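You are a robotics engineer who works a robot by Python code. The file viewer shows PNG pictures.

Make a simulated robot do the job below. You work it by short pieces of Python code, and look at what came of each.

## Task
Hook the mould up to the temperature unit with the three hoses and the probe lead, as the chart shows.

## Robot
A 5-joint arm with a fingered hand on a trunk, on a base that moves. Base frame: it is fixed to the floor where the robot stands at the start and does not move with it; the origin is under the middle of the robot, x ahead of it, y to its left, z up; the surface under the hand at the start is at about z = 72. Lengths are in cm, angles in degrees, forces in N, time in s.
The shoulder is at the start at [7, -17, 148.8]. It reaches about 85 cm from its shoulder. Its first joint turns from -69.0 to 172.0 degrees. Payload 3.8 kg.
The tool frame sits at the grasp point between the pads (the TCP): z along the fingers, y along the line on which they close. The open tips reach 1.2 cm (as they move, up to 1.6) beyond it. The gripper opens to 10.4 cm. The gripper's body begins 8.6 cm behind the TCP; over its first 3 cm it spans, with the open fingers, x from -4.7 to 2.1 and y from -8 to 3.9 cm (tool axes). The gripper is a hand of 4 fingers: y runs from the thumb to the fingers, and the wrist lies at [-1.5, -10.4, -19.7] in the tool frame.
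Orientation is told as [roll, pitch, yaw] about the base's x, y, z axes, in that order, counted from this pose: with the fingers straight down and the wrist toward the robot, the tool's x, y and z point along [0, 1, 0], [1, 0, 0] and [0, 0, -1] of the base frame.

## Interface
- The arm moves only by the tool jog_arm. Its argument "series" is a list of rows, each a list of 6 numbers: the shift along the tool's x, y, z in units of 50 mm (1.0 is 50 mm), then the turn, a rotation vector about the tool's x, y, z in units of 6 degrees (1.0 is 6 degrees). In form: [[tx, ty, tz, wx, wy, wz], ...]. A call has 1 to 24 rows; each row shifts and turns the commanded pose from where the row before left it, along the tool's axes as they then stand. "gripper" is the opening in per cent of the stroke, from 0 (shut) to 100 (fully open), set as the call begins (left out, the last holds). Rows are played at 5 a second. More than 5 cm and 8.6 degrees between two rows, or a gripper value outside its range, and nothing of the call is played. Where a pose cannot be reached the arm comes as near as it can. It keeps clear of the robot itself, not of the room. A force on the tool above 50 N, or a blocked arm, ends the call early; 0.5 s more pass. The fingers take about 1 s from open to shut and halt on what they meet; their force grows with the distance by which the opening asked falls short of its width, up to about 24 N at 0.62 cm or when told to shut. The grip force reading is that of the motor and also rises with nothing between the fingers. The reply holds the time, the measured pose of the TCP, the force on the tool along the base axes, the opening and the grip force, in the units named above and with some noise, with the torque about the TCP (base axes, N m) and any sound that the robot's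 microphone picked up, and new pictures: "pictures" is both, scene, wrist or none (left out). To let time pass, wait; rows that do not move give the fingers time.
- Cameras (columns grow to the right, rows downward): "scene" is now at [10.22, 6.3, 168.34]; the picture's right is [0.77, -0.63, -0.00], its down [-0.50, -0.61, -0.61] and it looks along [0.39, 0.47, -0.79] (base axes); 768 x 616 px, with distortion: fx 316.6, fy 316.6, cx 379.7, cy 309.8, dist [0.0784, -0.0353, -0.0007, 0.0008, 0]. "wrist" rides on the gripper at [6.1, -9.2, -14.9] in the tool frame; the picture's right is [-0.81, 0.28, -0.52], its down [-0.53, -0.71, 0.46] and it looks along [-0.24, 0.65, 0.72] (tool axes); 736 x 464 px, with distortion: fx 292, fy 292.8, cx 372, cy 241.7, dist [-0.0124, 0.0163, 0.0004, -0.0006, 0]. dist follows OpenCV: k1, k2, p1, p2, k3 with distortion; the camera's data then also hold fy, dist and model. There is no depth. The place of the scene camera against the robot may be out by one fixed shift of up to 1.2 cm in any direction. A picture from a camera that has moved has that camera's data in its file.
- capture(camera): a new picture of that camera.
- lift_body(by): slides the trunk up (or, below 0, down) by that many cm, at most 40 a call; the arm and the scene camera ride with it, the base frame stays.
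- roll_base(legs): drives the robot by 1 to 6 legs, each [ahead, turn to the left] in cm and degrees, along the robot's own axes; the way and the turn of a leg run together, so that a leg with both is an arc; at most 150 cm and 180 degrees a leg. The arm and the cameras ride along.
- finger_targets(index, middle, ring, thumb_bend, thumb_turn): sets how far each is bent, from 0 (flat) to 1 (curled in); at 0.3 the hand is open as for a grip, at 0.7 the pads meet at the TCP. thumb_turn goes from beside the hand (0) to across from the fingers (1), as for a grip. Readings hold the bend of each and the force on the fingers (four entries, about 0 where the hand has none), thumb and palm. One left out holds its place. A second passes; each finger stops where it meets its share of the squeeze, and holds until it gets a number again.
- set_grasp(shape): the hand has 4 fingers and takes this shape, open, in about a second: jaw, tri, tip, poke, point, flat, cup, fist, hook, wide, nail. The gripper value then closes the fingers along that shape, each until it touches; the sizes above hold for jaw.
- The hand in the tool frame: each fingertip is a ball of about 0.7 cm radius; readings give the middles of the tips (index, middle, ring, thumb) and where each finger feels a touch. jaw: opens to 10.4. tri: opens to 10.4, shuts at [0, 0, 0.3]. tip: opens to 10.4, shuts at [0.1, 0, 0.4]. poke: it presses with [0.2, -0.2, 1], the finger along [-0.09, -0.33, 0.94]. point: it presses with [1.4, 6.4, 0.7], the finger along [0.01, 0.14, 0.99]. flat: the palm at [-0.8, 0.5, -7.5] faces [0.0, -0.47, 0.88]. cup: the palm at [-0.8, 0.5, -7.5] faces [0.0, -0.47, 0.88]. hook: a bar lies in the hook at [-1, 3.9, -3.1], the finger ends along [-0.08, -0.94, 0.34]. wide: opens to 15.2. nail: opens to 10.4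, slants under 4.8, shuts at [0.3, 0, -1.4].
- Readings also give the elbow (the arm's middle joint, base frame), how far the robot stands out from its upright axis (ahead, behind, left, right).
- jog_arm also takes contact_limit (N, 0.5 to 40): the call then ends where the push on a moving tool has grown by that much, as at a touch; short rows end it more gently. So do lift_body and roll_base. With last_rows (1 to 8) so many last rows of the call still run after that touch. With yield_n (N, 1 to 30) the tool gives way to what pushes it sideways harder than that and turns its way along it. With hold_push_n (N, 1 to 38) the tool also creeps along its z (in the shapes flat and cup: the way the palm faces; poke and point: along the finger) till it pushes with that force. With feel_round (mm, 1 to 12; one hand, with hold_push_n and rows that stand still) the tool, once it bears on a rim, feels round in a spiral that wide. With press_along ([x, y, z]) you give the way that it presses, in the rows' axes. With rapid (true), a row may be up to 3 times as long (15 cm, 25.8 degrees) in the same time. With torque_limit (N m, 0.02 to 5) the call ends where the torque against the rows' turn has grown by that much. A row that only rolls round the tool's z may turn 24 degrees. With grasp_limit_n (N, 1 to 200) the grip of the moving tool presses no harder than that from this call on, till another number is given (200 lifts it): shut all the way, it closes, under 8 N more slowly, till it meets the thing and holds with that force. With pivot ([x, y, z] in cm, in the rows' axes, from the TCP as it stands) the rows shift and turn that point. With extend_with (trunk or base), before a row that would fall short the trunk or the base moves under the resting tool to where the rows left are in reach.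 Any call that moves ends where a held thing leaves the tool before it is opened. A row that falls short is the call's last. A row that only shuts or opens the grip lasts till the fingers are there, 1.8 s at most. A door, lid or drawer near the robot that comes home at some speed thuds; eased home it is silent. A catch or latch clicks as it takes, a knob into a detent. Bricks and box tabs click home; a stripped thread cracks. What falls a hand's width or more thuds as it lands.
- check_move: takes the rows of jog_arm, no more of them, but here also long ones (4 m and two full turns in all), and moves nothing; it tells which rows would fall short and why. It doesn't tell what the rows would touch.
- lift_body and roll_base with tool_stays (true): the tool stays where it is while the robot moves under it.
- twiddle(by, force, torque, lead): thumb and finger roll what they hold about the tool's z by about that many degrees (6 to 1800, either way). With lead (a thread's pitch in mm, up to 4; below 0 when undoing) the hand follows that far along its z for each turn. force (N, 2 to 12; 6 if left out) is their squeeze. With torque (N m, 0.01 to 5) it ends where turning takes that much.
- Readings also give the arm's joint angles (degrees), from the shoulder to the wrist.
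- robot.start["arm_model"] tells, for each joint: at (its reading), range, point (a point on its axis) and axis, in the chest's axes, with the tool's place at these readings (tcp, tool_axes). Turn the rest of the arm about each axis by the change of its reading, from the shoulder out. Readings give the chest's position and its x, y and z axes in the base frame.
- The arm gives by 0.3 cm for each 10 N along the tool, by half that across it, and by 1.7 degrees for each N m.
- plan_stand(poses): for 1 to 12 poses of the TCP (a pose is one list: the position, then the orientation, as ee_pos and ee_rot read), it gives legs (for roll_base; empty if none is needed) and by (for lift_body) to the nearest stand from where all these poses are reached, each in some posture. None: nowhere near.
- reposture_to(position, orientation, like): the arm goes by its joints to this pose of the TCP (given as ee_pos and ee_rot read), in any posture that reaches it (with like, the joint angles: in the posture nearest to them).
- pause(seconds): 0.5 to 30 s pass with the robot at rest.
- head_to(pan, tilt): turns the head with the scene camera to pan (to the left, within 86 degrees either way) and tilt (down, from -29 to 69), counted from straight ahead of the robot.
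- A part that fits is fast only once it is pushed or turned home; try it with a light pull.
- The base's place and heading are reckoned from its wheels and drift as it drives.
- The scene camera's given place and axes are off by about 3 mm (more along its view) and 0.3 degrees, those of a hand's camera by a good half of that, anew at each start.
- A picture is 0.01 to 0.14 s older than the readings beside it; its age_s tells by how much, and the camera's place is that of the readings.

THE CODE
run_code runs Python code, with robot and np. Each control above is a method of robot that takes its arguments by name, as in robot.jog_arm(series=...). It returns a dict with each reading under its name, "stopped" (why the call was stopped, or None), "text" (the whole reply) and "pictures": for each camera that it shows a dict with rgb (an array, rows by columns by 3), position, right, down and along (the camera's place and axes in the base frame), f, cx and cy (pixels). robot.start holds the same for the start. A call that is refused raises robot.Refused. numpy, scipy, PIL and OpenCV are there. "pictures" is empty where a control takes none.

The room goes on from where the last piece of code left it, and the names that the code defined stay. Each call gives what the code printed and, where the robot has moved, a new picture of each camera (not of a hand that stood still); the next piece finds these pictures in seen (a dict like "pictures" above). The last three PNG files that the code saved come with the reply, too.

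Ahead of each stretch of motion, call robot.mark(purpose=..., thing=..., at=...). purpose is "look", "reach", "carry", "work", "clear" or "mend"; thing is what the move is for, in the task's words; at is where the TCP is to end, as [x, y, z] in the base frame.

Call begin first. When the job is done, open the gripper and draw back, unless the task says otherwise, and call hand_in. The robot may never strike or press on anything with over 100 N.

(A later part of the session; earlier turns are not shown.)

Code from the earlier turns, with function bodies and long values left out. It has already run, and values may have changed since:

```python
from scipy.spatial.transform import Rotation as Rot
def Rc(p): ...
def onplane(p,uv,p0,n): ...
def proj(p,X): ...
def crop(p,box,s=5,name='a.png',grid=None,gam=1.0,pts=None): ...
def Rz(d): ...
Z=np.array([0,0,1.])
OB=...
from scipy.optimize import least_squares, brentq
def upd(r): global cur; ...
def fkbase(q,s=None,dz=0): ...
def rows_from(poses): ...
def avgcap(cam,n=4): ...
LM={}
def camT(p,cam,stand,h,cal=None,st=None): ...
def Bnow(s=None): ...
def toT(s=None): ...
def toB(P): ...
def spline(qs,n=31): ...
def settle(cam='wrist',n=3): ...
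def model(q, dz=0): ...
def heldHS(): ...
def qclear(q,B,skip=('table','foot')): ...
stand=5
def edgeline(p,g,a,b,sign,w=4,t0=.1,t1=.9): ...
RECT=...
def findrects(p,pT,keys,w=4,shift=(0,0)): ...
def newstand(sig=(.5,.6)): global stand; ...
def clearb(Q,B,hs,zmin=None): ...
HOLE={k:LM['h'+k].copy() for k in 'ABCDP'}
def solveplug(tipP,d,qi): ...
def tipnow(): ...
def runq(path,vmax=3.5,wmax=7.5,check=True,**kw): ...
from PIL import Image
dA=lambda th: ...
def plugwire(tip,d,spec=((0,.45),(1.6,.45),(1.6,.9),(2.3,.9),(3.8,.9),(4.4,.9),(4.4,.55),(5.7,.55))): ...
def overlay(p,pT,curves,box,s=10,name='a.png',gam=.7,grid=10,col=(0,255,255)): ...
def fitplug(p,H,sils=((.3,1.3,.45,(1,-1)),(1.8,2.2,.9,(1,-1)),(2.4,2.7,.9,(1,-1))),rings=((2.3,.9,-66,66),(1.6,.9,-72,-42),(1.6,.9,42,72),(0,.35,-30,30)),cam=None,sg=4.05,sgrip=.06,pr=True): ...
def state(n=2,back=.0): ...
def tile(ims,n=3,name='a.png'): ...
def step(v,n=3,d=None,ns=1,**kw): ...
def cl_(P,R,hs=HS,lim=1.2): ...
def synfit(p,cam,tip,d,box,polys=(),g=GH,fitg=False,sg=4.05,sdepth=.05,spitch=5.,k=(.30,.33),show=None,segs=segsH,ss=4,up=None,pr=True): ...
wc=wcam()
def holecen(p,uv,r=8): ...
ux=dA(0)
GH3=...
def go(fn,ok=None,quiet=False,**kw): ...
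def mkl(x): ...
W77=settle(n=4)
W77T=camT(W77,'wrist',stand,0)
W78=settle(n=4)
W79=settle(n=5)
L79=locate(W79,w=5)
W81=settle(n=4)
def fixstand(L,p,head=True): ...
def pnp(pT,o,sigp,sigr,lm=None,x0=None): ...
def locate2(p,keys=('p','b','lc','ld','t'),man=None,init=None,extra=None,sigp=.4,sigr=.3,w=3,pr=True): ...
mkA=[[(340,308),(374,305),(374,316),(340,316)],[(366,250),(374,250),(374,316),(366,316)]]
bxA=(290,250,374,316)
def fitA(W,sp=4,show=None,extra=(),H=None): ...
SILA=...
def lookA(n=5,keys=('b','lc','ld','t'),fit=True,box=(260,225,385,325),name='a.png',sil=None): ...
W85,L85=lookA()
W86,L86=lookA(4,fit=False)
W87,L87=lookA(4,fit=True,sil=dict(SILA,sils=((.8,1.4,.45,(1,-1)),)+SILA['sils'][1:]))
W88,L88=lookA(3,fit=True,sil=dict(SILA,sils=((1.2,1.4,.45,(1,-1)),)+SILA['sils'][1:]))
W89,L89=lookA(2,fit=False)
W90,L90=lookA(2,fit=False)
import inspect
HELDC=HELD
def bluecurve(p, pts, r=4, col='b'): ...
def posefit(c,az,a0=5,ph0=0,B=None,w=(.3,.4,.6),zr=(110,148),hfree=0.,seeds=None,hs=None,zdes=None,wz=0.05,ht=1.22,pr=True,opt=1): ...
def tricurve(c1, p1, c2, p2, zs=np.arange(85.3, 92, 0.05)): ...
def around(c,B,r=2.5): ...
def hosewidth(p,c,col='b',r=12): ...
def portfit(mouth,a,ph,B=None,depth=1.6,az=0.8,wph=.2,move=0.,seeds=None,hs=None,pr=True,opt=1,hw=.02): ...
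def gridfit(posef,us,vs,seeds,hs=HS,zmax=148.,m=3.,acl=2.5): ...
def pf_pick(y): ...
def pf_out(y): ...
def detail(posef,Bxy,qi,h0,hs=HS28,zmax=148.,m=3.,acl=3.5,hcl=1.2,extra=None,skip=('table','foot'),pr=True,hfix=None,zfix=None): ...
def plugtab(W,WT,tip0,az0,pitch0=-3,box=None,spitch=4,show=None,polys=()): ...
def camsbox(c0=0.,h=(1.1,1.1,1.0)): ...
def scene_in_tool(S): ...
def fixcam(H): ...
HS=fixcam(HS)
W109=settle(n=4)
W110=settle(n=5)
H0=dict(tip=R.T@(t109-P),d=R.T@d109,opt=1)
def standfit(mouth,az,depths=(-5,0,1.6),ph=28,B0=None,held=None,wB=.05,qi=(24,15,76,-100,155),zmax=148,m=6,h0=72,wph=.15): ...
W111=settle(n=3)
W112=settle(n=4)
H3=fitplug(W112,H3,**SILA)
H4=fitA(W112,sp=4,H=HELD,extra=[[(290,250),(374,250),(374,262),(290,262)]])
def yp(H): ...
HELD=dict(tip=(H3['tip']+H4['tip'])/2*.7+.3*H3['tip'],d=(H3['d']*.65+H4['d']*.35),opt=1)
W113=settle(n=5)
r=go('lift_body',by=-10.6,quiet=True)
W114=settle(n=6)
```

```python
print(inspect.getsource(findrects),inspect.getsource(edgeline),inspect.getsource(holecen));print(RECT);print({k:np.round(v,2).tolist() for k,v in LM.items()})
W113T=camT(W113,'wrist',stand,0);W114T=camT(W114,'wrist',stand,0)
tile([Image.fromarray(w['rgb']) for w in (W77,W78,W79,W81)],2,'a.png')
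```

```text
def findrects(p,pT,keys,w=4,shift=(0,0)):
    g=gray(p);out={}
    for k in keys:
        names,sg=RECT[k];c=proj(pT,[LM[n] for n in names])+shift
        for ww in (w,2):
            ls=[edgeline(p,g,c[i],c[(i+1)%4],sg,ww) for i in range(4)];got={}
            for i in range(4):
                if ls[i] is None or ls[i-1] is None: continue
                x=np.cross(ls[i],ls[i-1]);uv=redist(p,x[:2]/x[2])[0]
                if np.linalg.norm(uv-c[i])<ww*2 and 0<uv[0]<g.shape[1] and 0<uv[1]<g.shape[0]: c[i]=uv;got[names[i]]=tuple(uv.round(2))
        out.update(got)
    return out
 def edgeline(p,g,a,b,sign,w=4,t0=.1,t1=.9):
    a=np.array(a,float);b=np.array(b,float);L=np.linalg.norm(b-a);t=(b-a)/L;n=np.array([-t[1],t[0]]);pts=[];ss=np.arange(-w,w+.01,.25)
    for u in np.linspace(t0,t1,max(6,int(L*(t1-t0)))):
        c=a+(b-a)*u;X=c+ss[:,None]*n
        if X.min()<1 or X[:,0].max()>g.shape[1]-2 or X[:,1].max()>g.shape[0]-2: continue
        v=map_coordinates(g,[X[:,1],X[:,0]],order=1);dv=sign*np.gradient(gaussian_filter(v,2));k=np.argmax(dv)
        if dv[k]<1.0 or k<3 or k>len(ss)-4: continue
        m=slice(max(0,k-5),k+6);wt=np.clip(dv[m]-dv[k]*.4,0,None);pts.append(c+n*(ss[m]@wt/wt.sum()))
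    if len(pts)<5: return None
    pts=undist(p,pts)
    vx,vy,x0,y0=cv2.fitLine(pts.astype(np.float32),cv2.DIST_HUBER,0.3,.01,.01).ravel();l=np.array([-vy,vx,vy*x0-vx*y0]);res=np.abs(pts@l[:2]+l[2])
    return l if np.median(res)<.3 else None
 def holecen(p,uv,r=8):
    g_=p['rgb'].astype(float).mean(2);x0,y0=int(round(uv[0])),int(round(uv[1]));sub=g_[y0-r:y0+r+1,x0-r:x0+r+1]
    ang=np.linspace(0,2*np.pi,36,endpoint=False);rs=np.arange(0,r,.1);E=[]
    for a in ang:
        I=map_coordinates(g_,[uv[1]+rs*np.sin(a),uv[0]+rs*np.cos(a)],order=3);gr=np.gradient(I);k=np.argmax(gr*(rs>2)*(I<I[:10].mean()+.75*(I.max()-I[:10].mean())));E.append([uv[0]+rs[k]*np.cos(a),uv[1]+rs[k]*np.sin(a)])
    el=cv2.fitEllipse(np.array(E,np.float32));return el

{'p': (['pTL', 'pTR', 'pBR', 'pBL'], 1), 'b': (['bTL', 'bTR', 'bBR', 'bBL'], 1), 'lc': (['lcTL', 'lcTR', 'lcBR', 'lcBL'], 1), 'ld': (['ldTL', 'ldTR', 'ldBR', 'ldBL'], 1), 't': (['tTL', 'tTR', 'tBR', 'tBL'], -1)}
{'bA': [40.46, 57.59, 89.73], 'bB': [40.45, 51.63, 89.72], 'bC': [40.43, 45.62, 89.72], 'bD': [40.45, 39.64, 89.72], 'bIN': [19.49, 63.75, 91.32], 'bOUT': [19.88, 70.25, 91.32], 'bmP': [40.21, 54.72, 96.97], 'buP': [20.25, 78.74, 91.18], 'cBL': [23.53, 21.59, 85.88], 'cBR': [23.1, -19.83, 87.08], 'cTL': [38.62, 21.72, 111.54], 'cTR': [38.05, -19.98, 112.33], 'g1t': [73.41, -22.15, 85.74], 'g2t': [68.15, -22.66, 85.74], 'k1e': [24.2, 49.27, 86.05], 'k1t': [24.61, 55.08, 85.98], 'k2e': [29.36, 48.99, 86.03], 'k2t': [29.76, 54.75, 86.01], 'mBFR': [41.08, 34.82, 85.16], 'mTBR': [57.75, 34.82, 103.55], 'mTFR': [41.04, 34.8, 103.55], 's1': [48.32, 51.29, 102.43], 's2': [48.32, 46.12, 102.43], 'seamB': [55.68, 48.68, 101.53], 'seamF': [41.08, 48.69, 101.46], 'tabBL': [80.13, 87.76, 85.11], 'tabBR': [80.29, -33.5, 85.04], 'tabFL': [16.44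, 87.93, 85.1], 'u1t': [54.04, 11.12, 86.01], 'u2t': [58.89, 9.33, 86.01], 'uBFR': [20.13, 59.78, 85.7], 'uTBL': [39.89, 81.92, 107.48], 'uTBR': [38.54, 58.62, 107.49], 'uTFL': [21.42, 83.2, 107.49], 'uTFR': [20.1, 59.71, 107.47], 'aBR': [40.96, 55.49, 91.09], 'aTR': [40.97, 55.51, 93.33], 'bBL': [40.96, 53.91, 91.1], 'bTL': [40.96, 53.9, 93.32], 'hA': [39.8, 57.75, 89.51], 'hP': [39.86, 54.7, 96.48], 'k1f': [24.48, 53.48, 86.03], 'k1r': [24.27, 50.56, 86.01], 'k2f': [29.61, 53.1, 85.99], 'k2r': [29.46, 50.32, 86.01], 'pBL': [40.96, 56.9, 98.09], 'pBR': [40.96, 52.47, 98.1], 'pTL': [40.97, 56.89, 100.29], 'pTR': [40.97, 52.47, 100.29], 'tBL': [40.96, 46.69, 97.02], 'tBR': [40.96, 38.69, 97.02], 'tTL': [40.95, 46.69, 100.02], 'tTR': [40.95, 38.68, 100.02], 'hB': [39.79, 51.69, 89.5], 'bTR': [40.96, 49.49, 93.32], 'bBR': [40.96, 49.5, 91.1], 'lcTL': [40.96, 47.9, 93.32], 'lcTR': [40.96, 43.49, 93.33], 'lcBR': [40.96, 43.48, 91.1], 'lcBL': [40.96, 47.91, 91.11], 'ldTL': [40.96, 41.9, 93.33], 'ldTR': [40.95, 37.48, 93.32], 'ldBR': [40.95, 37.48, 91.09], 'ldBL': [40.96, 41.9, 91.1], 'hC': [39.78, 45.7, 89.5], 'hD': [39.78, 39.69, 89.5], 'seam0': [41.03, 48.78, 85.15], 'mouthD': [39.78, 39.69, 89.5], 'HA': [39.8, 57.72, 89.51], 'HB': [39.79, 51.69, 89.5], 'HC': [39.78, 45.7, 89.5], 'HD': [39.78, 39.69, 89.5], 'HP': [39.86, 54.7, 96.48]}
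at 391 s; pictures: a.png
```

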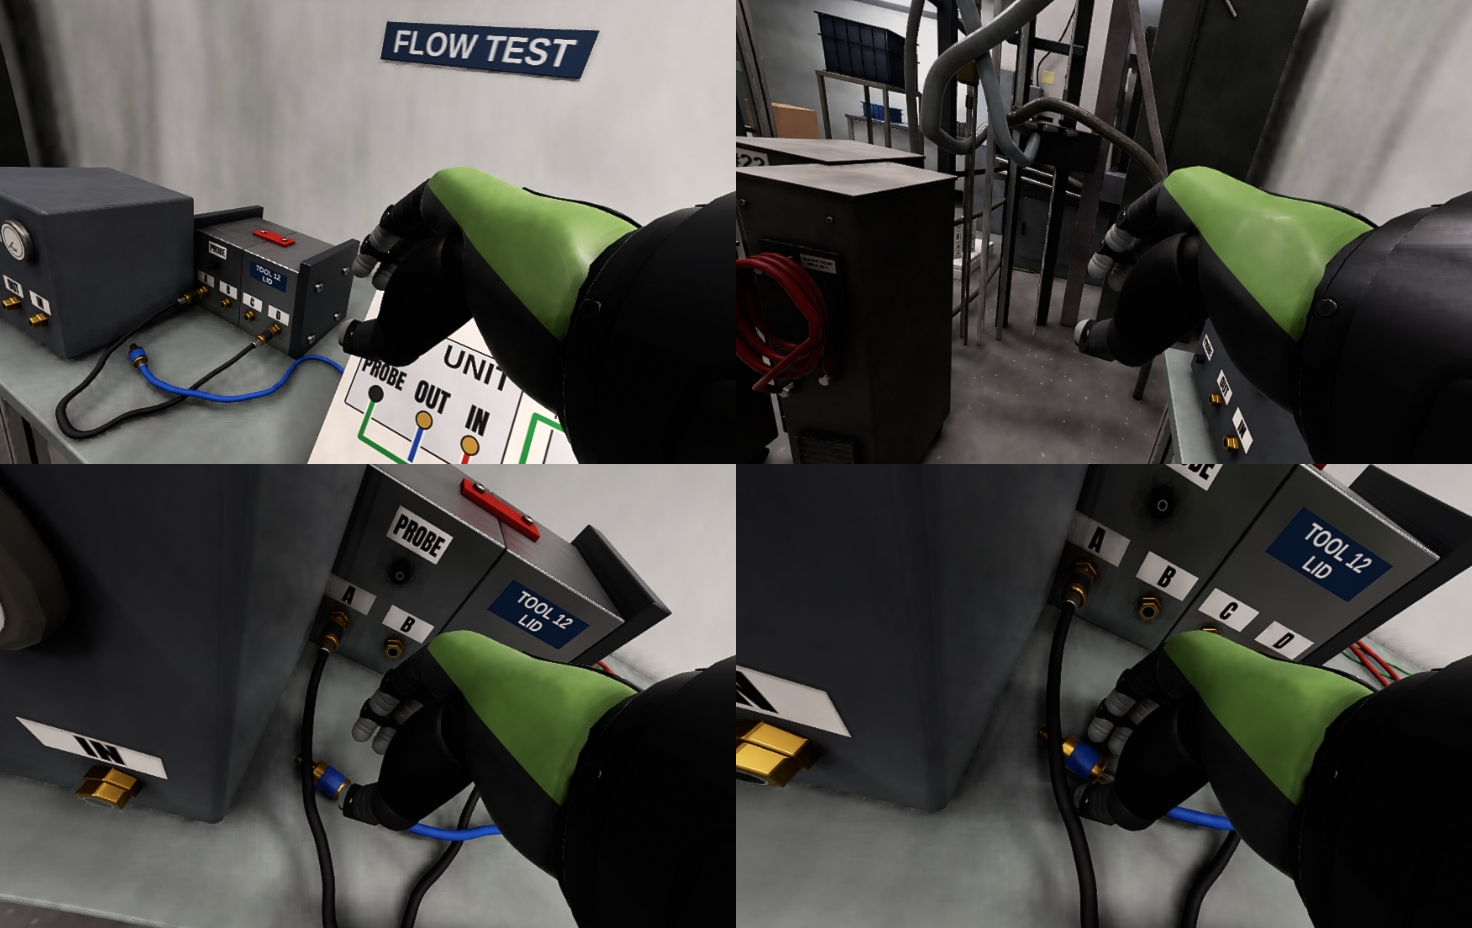

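```python
for k in ('ui','uo','up'): RECT[k]=([k+s for s in ('TL','TR','BR','BL')],1)
def unitLM(y):
    # y: u0,v0,z0 (OUT mouth), yaw, dIN, dP, w, h, up, stick, wP, stickP
    d=dA(y[3]);l=np.cross(Z,d);o=np.array(y[:3]);out={}
    for k,s,w,st in (('ui',y[4],y[6],y[9]),('uo',0,y[6],y[9]),('up',y[5],y[10],y[11])):
        c=o+l*s+d*y[9]+Z*y[8]
        for n,(a,b) in zip(('TL','TR','BR','BL'),((1,1),(-1,1),(-1,-1),(1,-1))): out[k+n]=c+l*a*w/2+Z*b*y[7]/2
        out[k+'H']=o+l*s+d*(y[9]-st)
    return out
def movecam(pT,x):
    q=dict(pT);R=Rot.from_rotvec(np.radians(x[3:6])).as_matrix()@Rc(pT);q.update(position=pT['position']+x[:3],right=R[:,0],down=R[:,1],along=R[:,2]);return q
m113=dict(uiTL=(196.5,281.5),uiTR=(218,232),uiBR=(229.5,231.5),uiBL=(209.5,277),uoTL=(164.5,353.5),uoTR=(185.5,305),uoBR=(199.5,298),uoBL=(180,342),upTL=(120.5,448),upTR=(143,399),upBR=(160.5,383),upBL=(140,428))
m114=dict(uiTL=(78.5,329.5),uiTR=(117.5,241.5),uiBR=(151,238.5),uiBL=(118,313.5),uoTR=(57,371.5),uoBR=(100,349.5),uoBL=(65,425),uiH=(173.5,279),uoH=(129,378.5))
Y0=np.array([20.13,69.92,91.1,.8,-6.5,8.5,4.42,2.22,2.71,1.17,4.42,1.1]);YS=np.array([2,2,2,5,.5,.5,.3,.2,.2,.1,1,.2])
def unitfit(views,y0=Y0,ys=YS,ss=(.5,.6),pr=True):
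    # views: (camT, obs, group, sigp, sigr); group 1 shares a stand error (du,dv,dyaw about the chest)
    n=len(views);C0=Bnow()[:3]
    def cams(x):
        g=x[12:15];out=[]
        for i,(c,o,gr,sp,sr) in enumerate(views):
            c=movecam(c,x[15+6*i:21+6*i])
            if gr: c=movecam(c,np.r_[Rz(g[2])@(c['position']-C0)+C0-c['position']+np.r_[g[:2],0],0,0,g[2]])
            out.append(c)
        return out
    def f(x):
        lm=dict(LM);lm.update(unitLM(x[:12]));e=[]
        for c,(c0,o,gr,sp,sr) in zip(cams(x),views): e.append(((proj(c,np.array([lm[k] for k in o]))-np.array(list(o.values())))/.3).ravel())
        e+=[(x[:12]-y0)/ys,x[12:14]/ss[0],x[14:15]/ss[1]]
        for i,(c,o,gr,sp,sr) in enumerate(views): e+=[x[15+6*i:18+6*i]/sp,x[18+6*i:21+6*i]/sr]
        return np.concatenate(e)
    s=least_squares(f,np.r_[y0,np.zeros(3+6*n)],loss='soft_l1');x=s.x;C=np.linalg.inv(s.jac.T@s.jac);lm=dict(LM);lm.update(unitLM(x[:12]))
    if pr:
        print('unit',x[:12].round(2),'\n +-',np.sqrt(np.diag(C))[:12].round(2),'\n stand',x[12:15].round(2))
        for i,(c,v) in enumerate(zip(cams(x),views)): print('  view',i,len(v[1]),'rms %.2f'%np.sqrt(((proj(c,np.array([lm[k] for k in v[1]]))-np.array(list(v[1].values())))**2).mean()),x[15+6*i:21+6*i].round(2))
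    return x,cams(x)
x,cs4=unitfit([(W113T,m113,1,.1,.15),(W114T,m114,1,.1,.15)],ss=(.01,.01));LM.update(unitLM(x[:12]))
o113=findrects(W113,cs4[0],('ui','uo','up','b'),4);o114=findrects(W114,cs4[1],('ui','uo'),4);o114.update(uiH=m114['uiH'],uoH=m114['uoH']);print(o113,o114)
x,cs4=unitfit([(W113T,o113,1,.1,.15),(W114T,o114,1,.1,.15)]);LM.update(unitLM(x[:12]))
o79=dict(L79['obs']);o79.update(findrects(W79,L79,('ui',),10));print(o79)
o77=findrects(W77,W77T,('p','b','lc','ld','t','ui','uo'),3);print(o77)
```

```text
unit [20.06 70.3  91.01  1.79 -6.51  8.51  4.39  2.25  2.7   1.18  4.39  1.1 ] 
 +- [0.14 0.23 0.34 0.14 0.09 0.12 0.06 0.04 0.05 0.03 0.07 0.2 ] 
 stand [ 0. -0. -0.]
  view 0 12 rms 0.30 [ 0.05  0.07 -0.    0.05 -0.04  0.03]
  view 1 9 rms 0.37 [-0.05 -0.07  0.    0.03  0.01 -0.03]
{'uiTL': (196.28, 282.26), 'uiTR': (218.46, 232.84), 'uiBR': (229.68, 231.7), 'uiBL': (209.48, 276.85), 'uoTL': (163.86, 354.1), 'uoTR': (185.6, 305.25), 'uoBR': (199.94, 297.78), 'uoBL': (180.43, 342.02), 'upTL': (119.31, 449.67), 'upTR': (143.12, 399.02), 'upBR': (161.91, 382.16), 'upBL': (140.01, 428.94), 'bTL': (20.01, 26.64), 'bBL': (52.34, 45.98)} {'uiTL': (77.94, 329.81), 'uiTR': (118.18, 241.52), 'uiBR': (151.19, 238.36), 'uiBL': (117.23, 313.93), 'uoTR': (58.07, 371.64), 'uoBR': (100.88, 349.46), 'uoBL': (64.24, 426.04), 'uiH': (173.5, 279), 'uoH': (129, 378.5)}
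unit [19.97 70.28 90.76  1.67 -6.57  8.61  4.47  2.28  2.76  1.18  4.61  1.1 ] 
 +- [0.16 0.23 0.35 0.36 0.1  0.13 0.06 0.04 0.05 0.03 0.1  0.2 ] 
 stand [-0.19 -0.11 -0.06]
  view 0 14 rms 0.32 [ 0.03  0.01 -0.    0.18 -0.09  0.07]
  view 1 9 rms 0.17 [-0.04 -0.01  0.02 -0.14  0.16 -0.07]
{'pTL': (399.52, 40.59), 'pTR': (452.87, 72.97), 'pBR': (435.52, 100.25), 'pBL': (385.61, 71.42), 'bTL': (391.84, 140.25), 'bTR': (434.09, 162.24), 'bBR': (421.24, 179.08), 'bBL': (381.33, 158.71), 'tBR': (557.91, 185.39), 'tBL': (486.32, 145.07), 'uiTL': (14.04, 251.74), 'uiTR': (160.04, 294.03), 'uiBR': (167.2, 315.11), 'uiBL': (44.29, 280.93)}
{'bTR': (236.58, 288.22), 'bBR': (236.36, 299.21), 'lcTL': (242.81, 291.51), 'lcTR': (261.82, 300.87), 'lcBR': (260.77, 312.08), 'lcBL': (242.41, 302.22), 'ldTL': (268.3, 304.1), 'ldTR': (288.84, 314.41), 'ldBR': (287.55, 325.63), 'ldBL': (267.68, 315.53), 'tBR': (285.04, 292.61), 'tBL': (249.26, 276.1)}
at 391 s; pictures: none, as the robot has not moved
```

```python
c77,_,_=pnp(W77T,o77,.5,.3);o77.update(findrects(W77,c77,('p','b','lc','ld','t','ui','uo'),4));print([k for k in o77])
UV=[(W113T,o113,1,.1,.15),(W114T,o114,1,.1,.15),(L79,o79,0,.3,.2),(c77,o77,0,.5,.3)]
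xU_,cs4=unitfit(UV);LM.update(unitLM(xU_[:12]));UY=xU_[:12].copy()
def applyL(c,W):
    R=Rc(c)@Rc(wc).T;c['R']=R;c['P']=c['position']-R@wc['position'];fixstand(c,W,True)
applyL(cs4[1],W114);print(Bnow(),toT()[0])
SOCK=LM['uoH'];dU=dA(UY[3]);print(SOCK,LM['uiH'],LM['upH'])
W113L=cs4[0]
t_=np.linspace(0,2*np.pi,25);lU=np.cross(Z,dU)
def ringU(c,r): return c+r*(np.outer(np.cos(t_),lU)+np.outer(np.sin(t_),Z))
tile([overlay(W114,cs4[1],[ringU(LM['uiH'],.5),ringU(LM['uoH'],.5)],(85,245,195,400),5,None,.6,10),overlay(W113,cs4[0],[ringU(LM[k],.5) for k in('uiH','uoH','upH')],(140,240,250,415),5,None,.5,10)],2,'a.png')
# top edge of the unit
print([onplane(cs4[0],np.array(p_,float),SOCK+dU*1.5,dU).round(2) for p_ in ((72,197),(40,270),(10,340))] if 1 else '')
```

```text
['bTR', 'bBR', 'lcTL', 'lcTR', 'lcBR', 'lcBL', 'ldTL', 'ldTR', 'ldBR', 'ldBL', 'tBR', 'tBL', 'pTL', 'pTR', 'pBR', 'pBL', 'bTL', 'bBL', 'tTL', 'tTR', 'uiTL', 'uiTR', 'uiBR', 'uiBL', 'uoTL', 'uoTR', 'uoBR', 'uoBL']
unit [20.   70.28 90.83  1.58 -6.54  8.58  4.45  2.27  2.75  1.18  4.59  1.1 ] 
 +- [0.06 0.09 0.1  0.14 0.04 0.06 0.03 0.02 0.03 0.02 0.07 0.2 ] 
 stand [-0.23  0.05 -0.17]
  view 0 14 rms 0.32 [ 0.02  0.02 -0.01  0.11 -0.08  0.05]
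  view 1 9 rms 0.18 [-0.03 -0.02  0.02 -0.18  0.18 -0.08]
  view 2 14 rms 0.13 [-0.04 -0.1   0.06  0.03  0.1   0.25]
  view 3 28 rms 0.24 [ 0.27 -0.02 -0.26  0.05 -0.12  0.27]
stand moved [-0.36  0.04  0.02] turn -0.25
[-31.04  23.16 136.1   67.21] [ 9.38 59.96 91.22]
[20.   70.28 90.83] [20.18 63.74 90.83] [19.84 78.85 90.83]
[array([ 21.79,  59.71, 107.81]), array([ 21.71,  62.65, 107.76]), array([ 21.63,  65.51, 107.62])]
at 391 s; pictures: a.png
```

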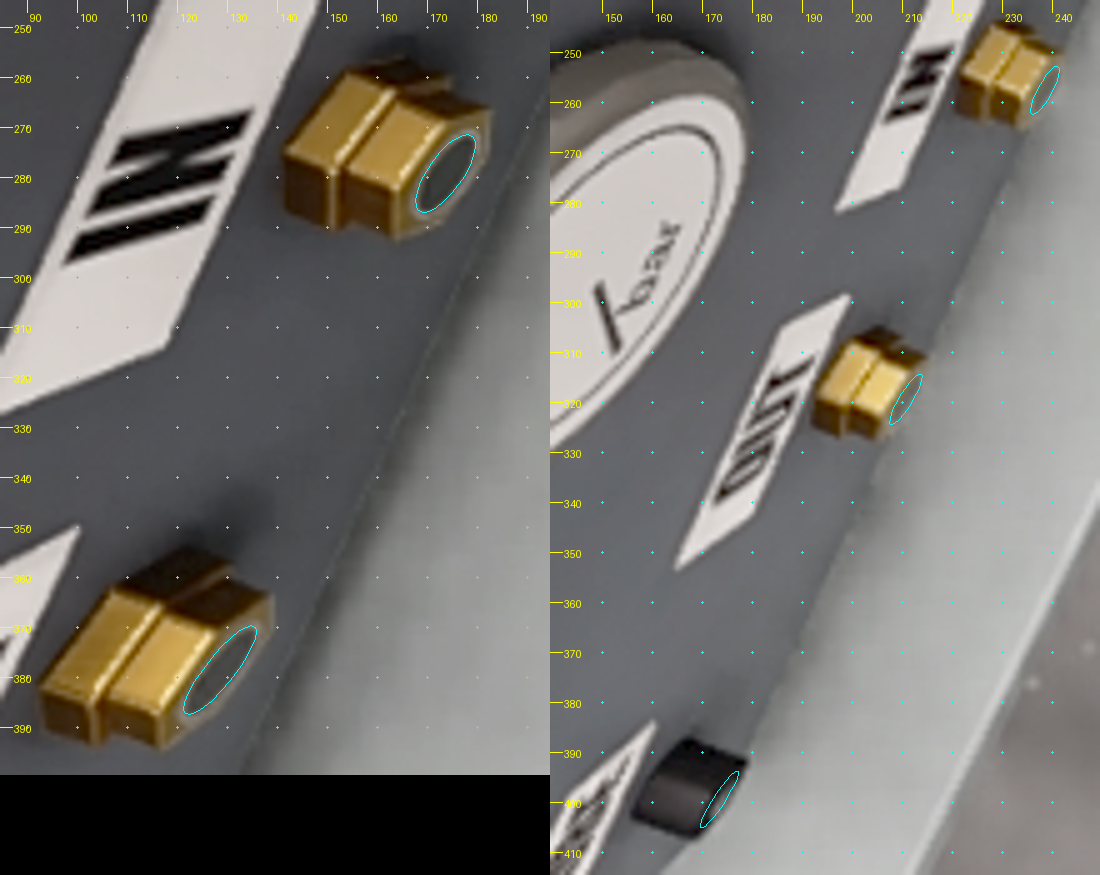

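```python
UP=dict(IN=LM['uiH'],OUT=LM['uoH'],UP=LM['upH'])
OB['unit']=(SOCK+dU*(1.18+9.5)+lU*1.1+Z*(96.45-SOCK[2]),np.array([9.5,12.,11.35]),Rz(UY[3]));OB['gauge']=(np.array([20.8,65.1,102.1]),np.array([.8,2.7,2.7]),Rz(UY[3]))
qi=np.array([30,5,78,-104,162.])
for dp in (-4,-2.5,-.4,1.6,2.6):
    q,e,ph=solveplug(SOCK+dU*dp,dU,qi);qi=q;P_,R_=model(q);print(dp,q.round(1),'e %.3f phi %.1f'%(e,ph),cl_(P_,R_,HS,2.),'lens',(P_+R_@wc['position']).round(1),'arm',qclear(q,Bnow())[1])
```

```text
-4 [ 24.7   3.6  81.8 -96.9 164. ] e 0.000 phi 44.6 {} lens [ 15.5  64.7 108.5] arm 9.8
-2.5 [ 27.4   4.8  77.8 -97.8 163.2] e 0.000 phi 42.1 {} lens [ 17.   65.5 108.7] arm 8.5
-0.4 [ 31.1   6.3  72.  -98.2 161.9] e 0.000 phi 39.2 {'unit': (1.5, [6.2, -9.4, -15.4])} lens [ 19.   66.5 108.9] arm 6.6
1.6 [ 34.5   7.8  66.2 -97.7 160.6] e 0.000 phi 37.0 {'unit': (0.7, [6.2, -9.4, -15.4]), 'gauge': (1.9, [0.3, -1.1, -10.5])} lens [ 21.   67.3 109. ] arm 4.9
2.6 [ 36.1   8.5  63.2 -97.2 159.9] e 0.000 phi 36.0 {'unit': (0.7, [6.2, -9.4, -15.4]), 'gauge': (0.9, [0.3, -1.1, -10.5])} lens [ 22.   67.6 109.1] arm 4.1
at 391 s; pictures: none, as the robot has not moved
```

```python
q25,e,ph=solveplug(SOCK-dU*2.5,dU,np.array([27,5,78,-98,163.]));q4_,e,ph=solveplug(SOCK-dU*4.3-lU*1.,dU,q25)
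Q=spline([cur.q,q4_,q25],21);cc=clearb(Q,Bnow(),heldHS());print(cc[2].round(1))
r=runq(Q,vmax=3.,wmax=6.)
def lookU(n=6,keys=('ui','uo','up'),fit=True,box=(225,225,385,345),name='a.png',sil=None,w=5,s=7):
    W=settle(n=n);L=locate2(W,keys,sigp=.15,sigr=.12,w=w,pr=True);fixstand(L,W,False);t,d=tipnow();e=t-SOCK;print('  seen: tip',np.array([e@dU,e@lU,e[2]]).round(2),'yaw %.1f pitch %.1f'%(np.degrees(d@lU),np.degrees(d[2])),'n',len(L['obs']))
    if fit:
        H=HELD
        for i in range(2): H=fitplug(W,H,pr=False,**(sil or SILA))
        print('  fit',yp(H),H['tip'].round(2),' held',yp(HELD),HELD['tip'].round(2));W['H']=H
    overlay(W,L,plugwire(t,d)[:3]+[np.array([SOCK,SOCK-6*dU]),ringU(SOCK,.5)],box,s,name,.65,10);return W,L
W115,L115=lookU(box=(180,200,385,345),s=6)
```

```text
[6.4 6.3 6.3 6.2 6.1 6.  6.  5.9 5.8 5.8 5.7 5.6 5.5 5.5 5.4 5.1 4.8 4.5 4.1 3.8 3.5]
rows 5
stopped None; time_s 392.4; ee_pos [-2.58, 70.26, 90.79]; ee_rot [8.4, 42.5, -79.4]; force [-0.4, -1.0, 0.2]; torque [-0.02, 0.01, 0.0]
finger_gap 1.08; gripper_force 8.0; finger forces [4.2, 3.8, 0.0, 0.1, 6.9, 0.0]
fingertips [[0.99, 1.12, 0.49], [-0.78, 1.04, 0.34], [-2.54, -0.36, -6.51], [0.11, -1.63, 0.3]]
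joint angles [27.7, 4.8, 0.0, 77.4, 0.0, -97.8, 163.0]; chest position [-35.17, 15.02, 136.09]; 
  >> touch: [[0.83, 0.73, 0.51], [-0.69, 0.55, 0.41], -, [0.14, -0.97, 0.53]]
  >> joints allow a turn about the tool's z of: [0.0, 0.0]
q err [ 0.25  0.02 -0.41  0.02 -0.2 ]
locate 11 shift [ 0.07  0.19 -0.03  0.04  0.01  0.02] rms 0.27 TCP [13.49 69.83 90.83]
stand moved [ 0.06  0.2  -0.03] turn 0.00
  seen: tip [-2.44  0.14 -0.18] yaw 0.2 pitch 0.1 n 11
  fit yaw -1.6 pitch 15.3 [ 3.86 -0.28  1.49]  held yaw -3.0 pitch 11.0 [ 3.91 -0.38  1.16]
at 392 s; pictures: scene, wrist, a.png
```

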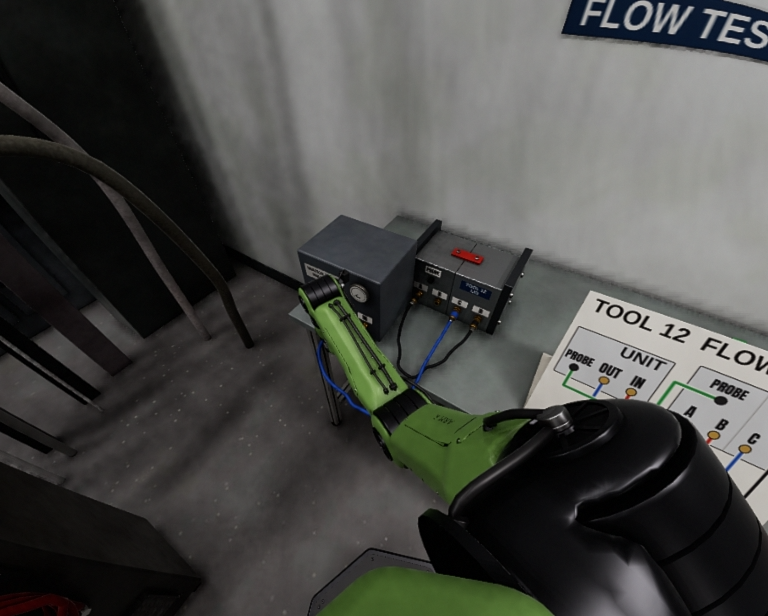

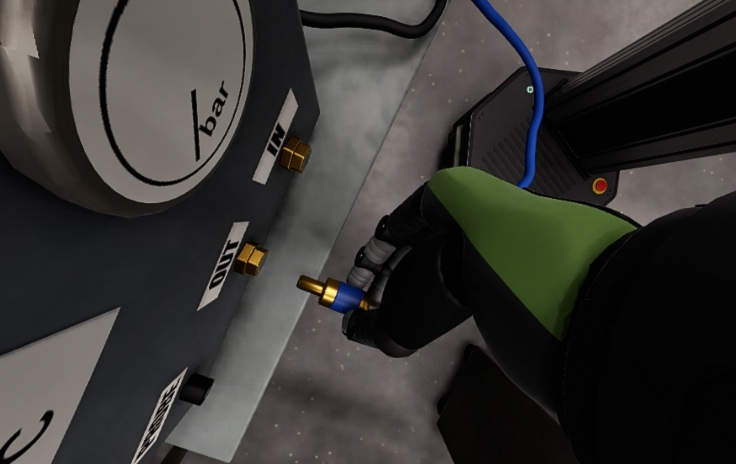

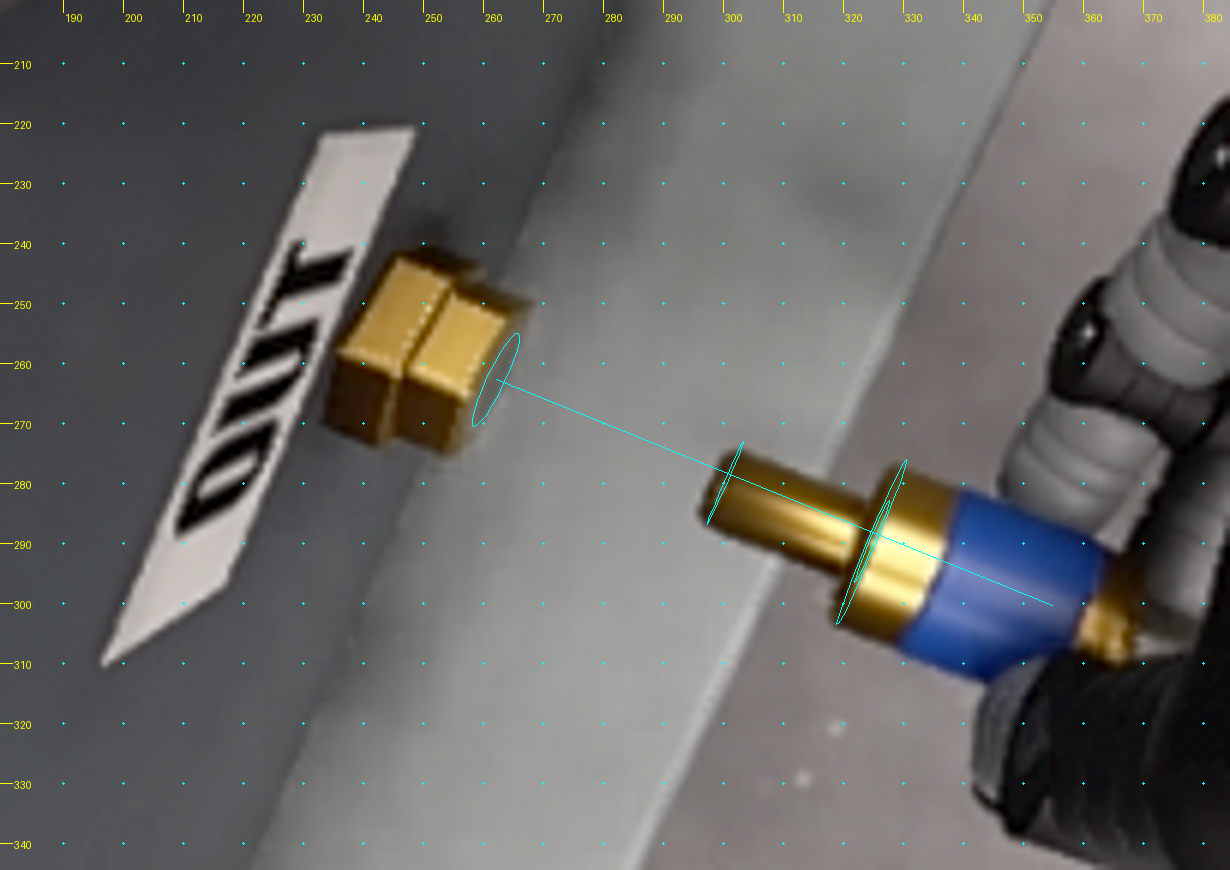

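```python
def fit2(W_,H,sil=None):
    for i in range(3): H=fitplug(W_,H,pr=False,**(sil or SILA))
    uv=proj(wc,np.array([H['tip'],H['tip']-4*H['d']]));return H,np.degrees(np.arctan2(*(uv[1]-uv[0])[::-1])),uv
for nm,W_ in (('109',W109),('110',W110),('111',W111),('112',W112),('113',W113),('114',W114),('115',W115)):
    H,an,uv=fit2(W_,H0 if nm=='109' else HELD);h2=synfit(W_,wc,H['tip'],H['d'],bxA,mkA,g=GH3,spitch=8,sdepth=.05,pr=False)
    print(nm,yp(H),'img angle %.1f'%an,uv.round(1).tolist(),'| syn',yp(dict(d=h2[1])))
print('C:',yp(HELDC))
for nm,W_,L_ in (('85',W85,L85),('86',W86,L86),('87',W87,L87),('88',W88,L88),('89',W89,L89),('90',W90,L90)):
    sil=SILA if nm in('85','86','87') else dict(sils=SILA['sils'][1:],rings=SILA['rings'][:2],sg=4.2)
    H,an,uv=fit2(W_,HELDC,sil);print(nm,yp(H),'img angle %.1f'%an,'| socket axis in tool',yp(dict(d=L_['R'].T@ux)),'mouth in tool',(L_['R'].T@(HOLE['C']-L_['P'])).round(2),'tip',H['tip'].round(2))
```

```text
109 yaw 0.7 pitch 11.0 img angle 25.3 [[303.2, 275.6], [361.2, 303.0]] | syn yaw -4.7 pitch 6.5
110 yaw -0.1 pitch 13.4 img angle 23.3 [[301.9, 278.6], [360.8, 304.0]] | syn yaw -6.2 pitch 6.6
111 yaw -1.8 pitch 12.4 img angle 22.4 [[301.2, 278.8], [360.6, 303.2]] | syn yaw -5.2 pitch 7.4
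112 yaw -2.2 pitch 12.4 img angle 21.9 [[300.8, 280.1], [360.6, 304.1]] | syn yaw -4.7 pitch 8.0
113 yaw -0.8 pitch 13.7 img angle 22.6 [[301.3, 279.2], [360.6, 303.8]] | syn yaw -4.2 pitch 6.1
114 yaw -1.5 pitch 14.3 img angle 21.7 [[300.9, 280.8], [360.5, 304.5]] | syn yaw -5.3 pitch 7.0
115 yaw -1.6 pitch 15.3 img angle 21.1 [[300.0, 281.0], [359.8, 304.1]] | syn yaw -3.4 pitch 11.3
C: yaw 5.2 pitch 10.2
85 yaw 5.4 pitch 11.2 img angle 29.4 | socket axis in tool yaw 5.0 pitch 10.4 mouth in tool [4.55 0.27 1.26] tip [4.14 0.25 1.14]
86 yaw 6.0 pitch 12.5 img angle 29.3 | socket axis in tool yaw 5.0 pitch 10.5 mouth in tool [4.09 0.17 1.08] tip [4.09 0.29 1.21]
87 yaw 4.8 pitch 11.3 img angle 28.8 | socket axis in tool yaw 5.0 pitch 10.3 mouth in tool [3.81 0.1  0.99] tip [4.08 0.2  1.14]
88 yaw 3.5 pitch 10.0 img angle 28.3 | socket axis in tool yaw 5.0 pitch 10.2 mouth in tool [3.31 0.07 0.94] tip [4.04 0.1  1.02]
89 yaw -3.0 pitch -7.3 img angle 31.3 | socket axis in tool yaw 4.8 pitch 9.9 mouth in tool [2.9  0.06 0.8 ] tip [ 4.79 -0.32 -0.04]
90 yaw 5.0 pitch 11.9 img angle 28.7 | socket axis in tool yaw 4.7 pitch 9.7 mouth in tool [2.64 0.07 0.96] tip [4.34 0.31 1.37]
at 392 s; pictures: none, as the robot has not moved
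```

```python
def withpitch(H,pitch,gz=.37,sg=4.12):
    o=wc['position'];g=H['tip']-sg*H['d'];rg=g-o;g=o+rg*(gz-o[2])/rg[2];rt=H['tip']-o
    k=brentq(lambda k:np.degrees(np.arctan2((o+k*rt-g)[2],(o+k*rt-g)[0]))-pitch,.9,1.1);t=o+k*rt;d=(t-g)/np.linalg.norm(t-g);return dict(tip=t,d=d,opt=1)
HELD=withpitch(W115['H'],11.5);print(yp(HELD),HELD['tip'].round(2))
def toport(dp,n=2,off=(0,0),**kw):
    t0,d0=tipnow();tg=SOCK+dU*dp+lU*off[0]+Z*off[1];qs=[cur.q]
    for k in range(1,n+1):
        dk=d0+(dU-d0)*min(1,1.5*k/n);dk/=np.linalg.norm(dk);e=tg-t0;ea=dU*(e@dU)
        q,e_,ph=solveplug(t0+ea*k/n+(e-ea)*min(1,1.5*k/n),dk,qs[-1]);assert e_<.02,(e_,q);qs.append(q)
    return go('jog_arm',series=rows_from([fkbase(q) for q in qs]),quiet=True,**kw)
robot.mark(purpose='work',thing='push the blue plug into the unit port OUT',at=toB(SOCK+dU*(1.6-4.1)+Z*.3).round(1).tolist())
r=toport(-.45,3,grasp_limit_n=12);print(r['finger forces'])
W116,L116=lookU(box=(240,225,385,335),s=8,keys=('ui','uo'))
```

```text
yaw -3.6 pitch 11.5 [ 3.9  -0.44  1.18]
[6.5, 5.2, 0.1, 0.0, 11.1, 0.0]
locate 8 shift [ 0.05 -0.16 -0.12  0.02 -0.03 -0.02] rms 0.58 TCP [15.45 69.68 91.01]
stand moved [ 0.07 -0.15 -0.12] turn 0.00
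  seen: tip [-0.48 -0.1   0.02] yaw -0.3 pitch 0.2 n 8
  fit yaw -0.9 pitch 15.6 [ 3.86 -0.23  1.5 ]  held yaw -3.6 pitch 11.5 [ 3.9  -0.44  1.18]
at 393 s; pictures: scene, wrist, a.png
```

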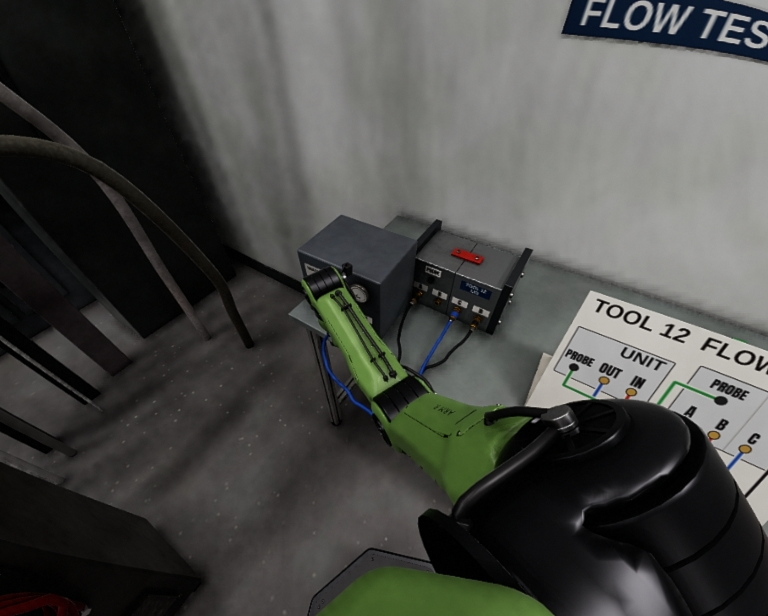

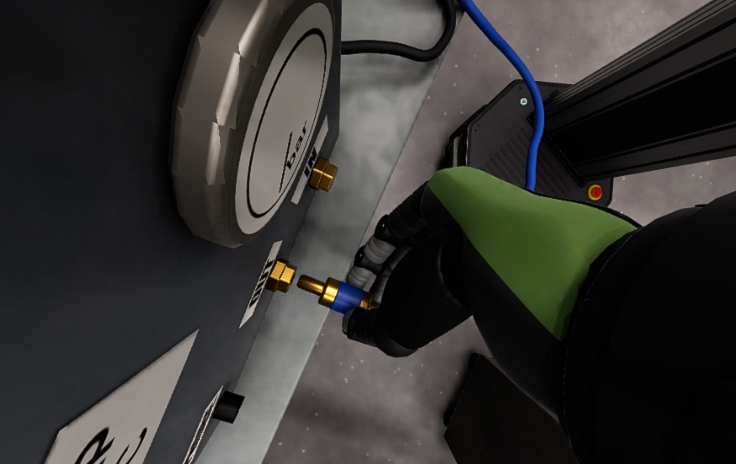

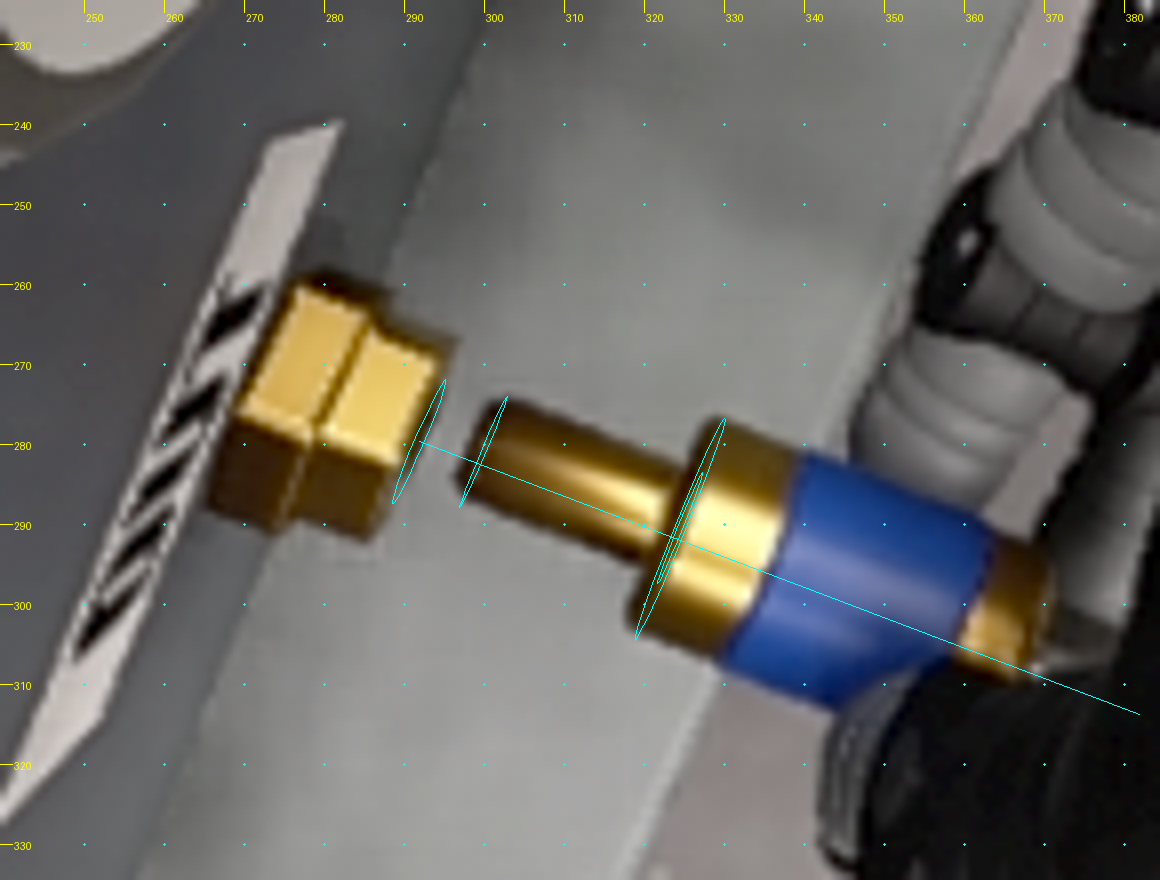

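```python
Pref,Rref=toT()
def stepU(a,l=0,z=0,n=2,ns=1,**kw): return step(dU*a+lU*l+Z*z,n=n,ns=ns,**kw)
F,M=stepU(.5,.11,-.04,n=2,d=dU,grasp_limit_n=14)
if abs(F[0])<2.5: F,M=stepU(.35,n=1)
W117,L117=lookU(box=(250,235,385,335),s=9,keys=('uo',),fit=False)
```

```text
F [-2.9 -0.6 -1. ] M [ 0.01 -0.02  0.05] dTCP [ 0.28 -0.03 -0.06] rot [-0.7  0.   0.3] 
   tips [[0.99, 1.12, 0.49], [-0.86, 0.99, 0.42], [0.04, -1.49, 0.24]] ff [ 6.9  7.1  0.   0.  12.5  0.1] touch [[0.96, 0.57, 0.42], [-0.82, 0.45, 0.38], None, [-0.02, -0.98, 0.37]]
locate 4 shift [ 0.01 -0.03 -0.09  0.1  -0.03 -0.04] rms 1.06 TCP [15.82 69.78 90.89]
stand moved [ 0.02  0.01 -0.08] turn 0.00
  seen: tip [-0.11  0.02 -0.11] yaw 0.2 pitch 0.1 n 4
at 395 s; pictures: scene, wrist, a.png
```

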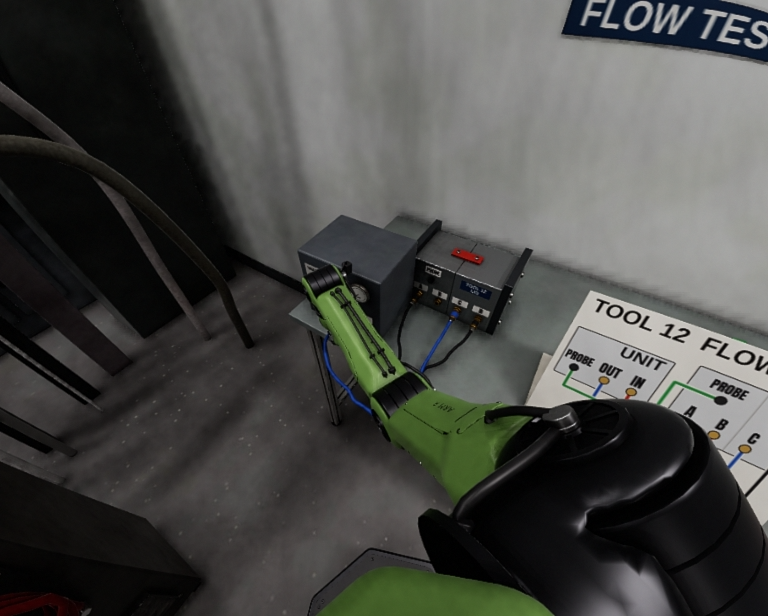

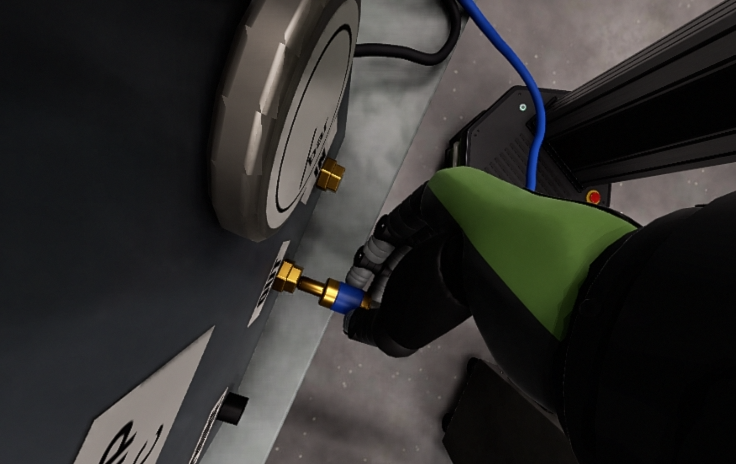

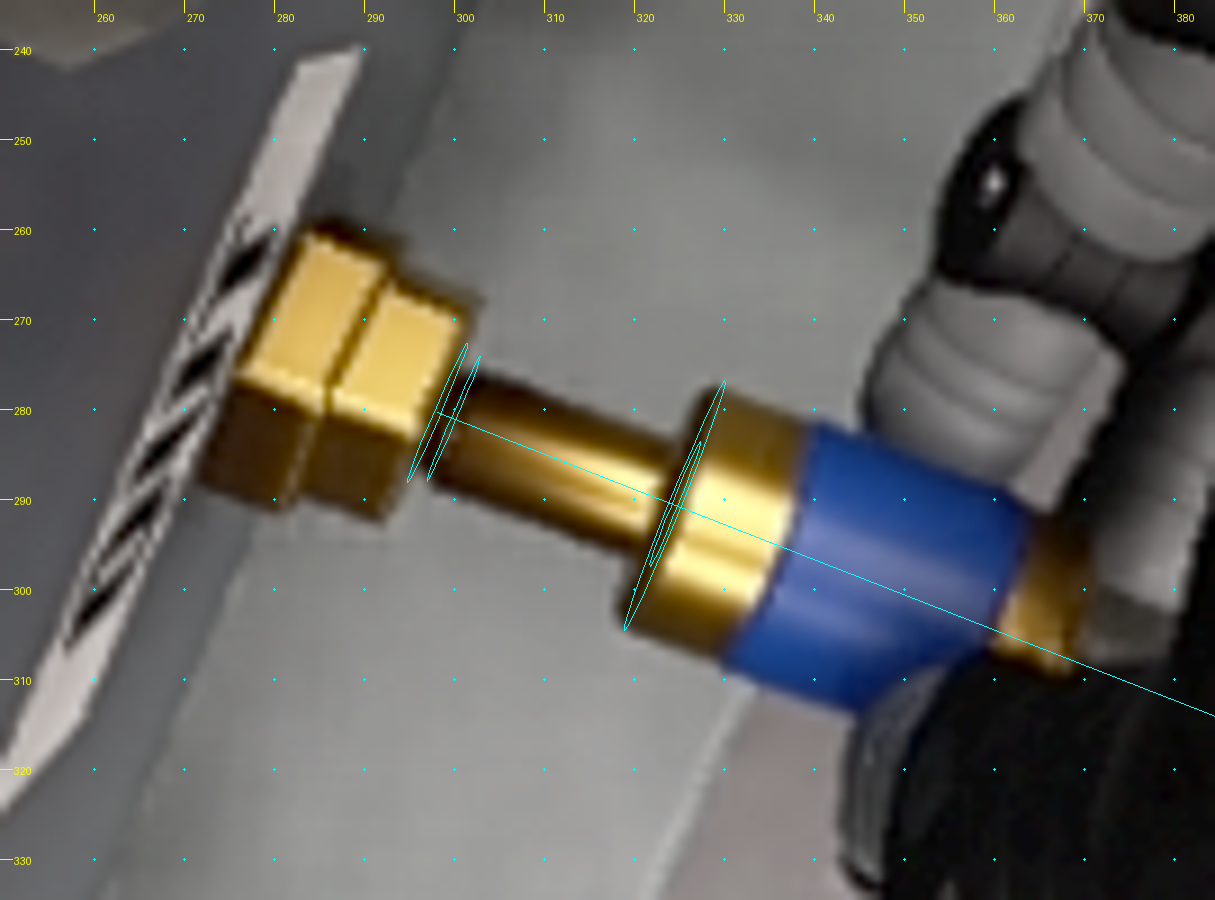

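```python
F1,M1=state(2)
F0,M0=stepU(-.3,n=1,ns=3)
print('contact force',((F1*2+F)/3-F0).round(2),'moment',((M1*2+M)/3-M0).round(3))
W118,L118=lookU(box=(250,235,385,335),s=9,keys=('uo',),fit=False)
sil=dict(SILA)
for nm,W_ in (('116',W116),('117',W117),('118',W118)):
    H,an,uv=fit2(W_,HELD);print(nm,yp(H),'img angle %.1f'%an,uv.round(1).tolist())
```

```text
F [-3.1 -0.6 -0.4] M [-0.02 -0.01  0.04] dTCP [ 0.31 -0.02 -0.05] rot [-0.7  0.   0.3] 
   tips [[0.91, 1.12, 0.44], [-0.86, 0.99, 0.42], [0.04, -1.49, 0.24]] ff [ 6.8  7.   0.   0.  12.5  0. ] touch [[0.83, 0.71, 0.53], [-0.66, 0.46, 0.35], None, [0.07, -1.07, 0.35]]
F [-0.1 -0.2 -0.5] M [ 0.   -0.03  0.05] dTCP [ 0.09 -0.04 -0.11] rot [-0.6  0.1  0.4] 
   tips [[0.83, 1.11, 0.38], [-0.82, 0.91, 0.44], [0.23, -1.49, 0.25]] ff [ 7.4  7.4  0.   0.1 13.3  0. ] touch [[0.8, 0.66, 0.52], [-0.73, 0.51, 0.4], None, [0.11, -1.0, 0.31]]
contact force [-2.94 -0.44 -0.08] moment [-0.01  0.01 -0.  ]
locate 4 shift [-0.01  0.13 -0.14  0.16 -0.03 -0.02] rms 1.10 TCP [15.69 69.78 90.87]
stand moved [-0.    0.18 -0.13] turn 0.00
  seen: tip [-0.24  0.02 -0.13] yaw 0.2 pitch 0.0 n 4
116 yaw -0.9 pitch 15.5 img angle 21.6 [[300.2, 280.4], [359.8, 304.0]]
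117 yaw -3.3 pitch 13.8 img angle 20.3 [[299.4, 281.7], [359.9, 304.1]]
118 yaw -0.1 pitch 14.9 img angle 22.7 [[300.2, 279.1], [359.3, 303.8]]
at 398 s; pictures: scene, wrist, a.png
```

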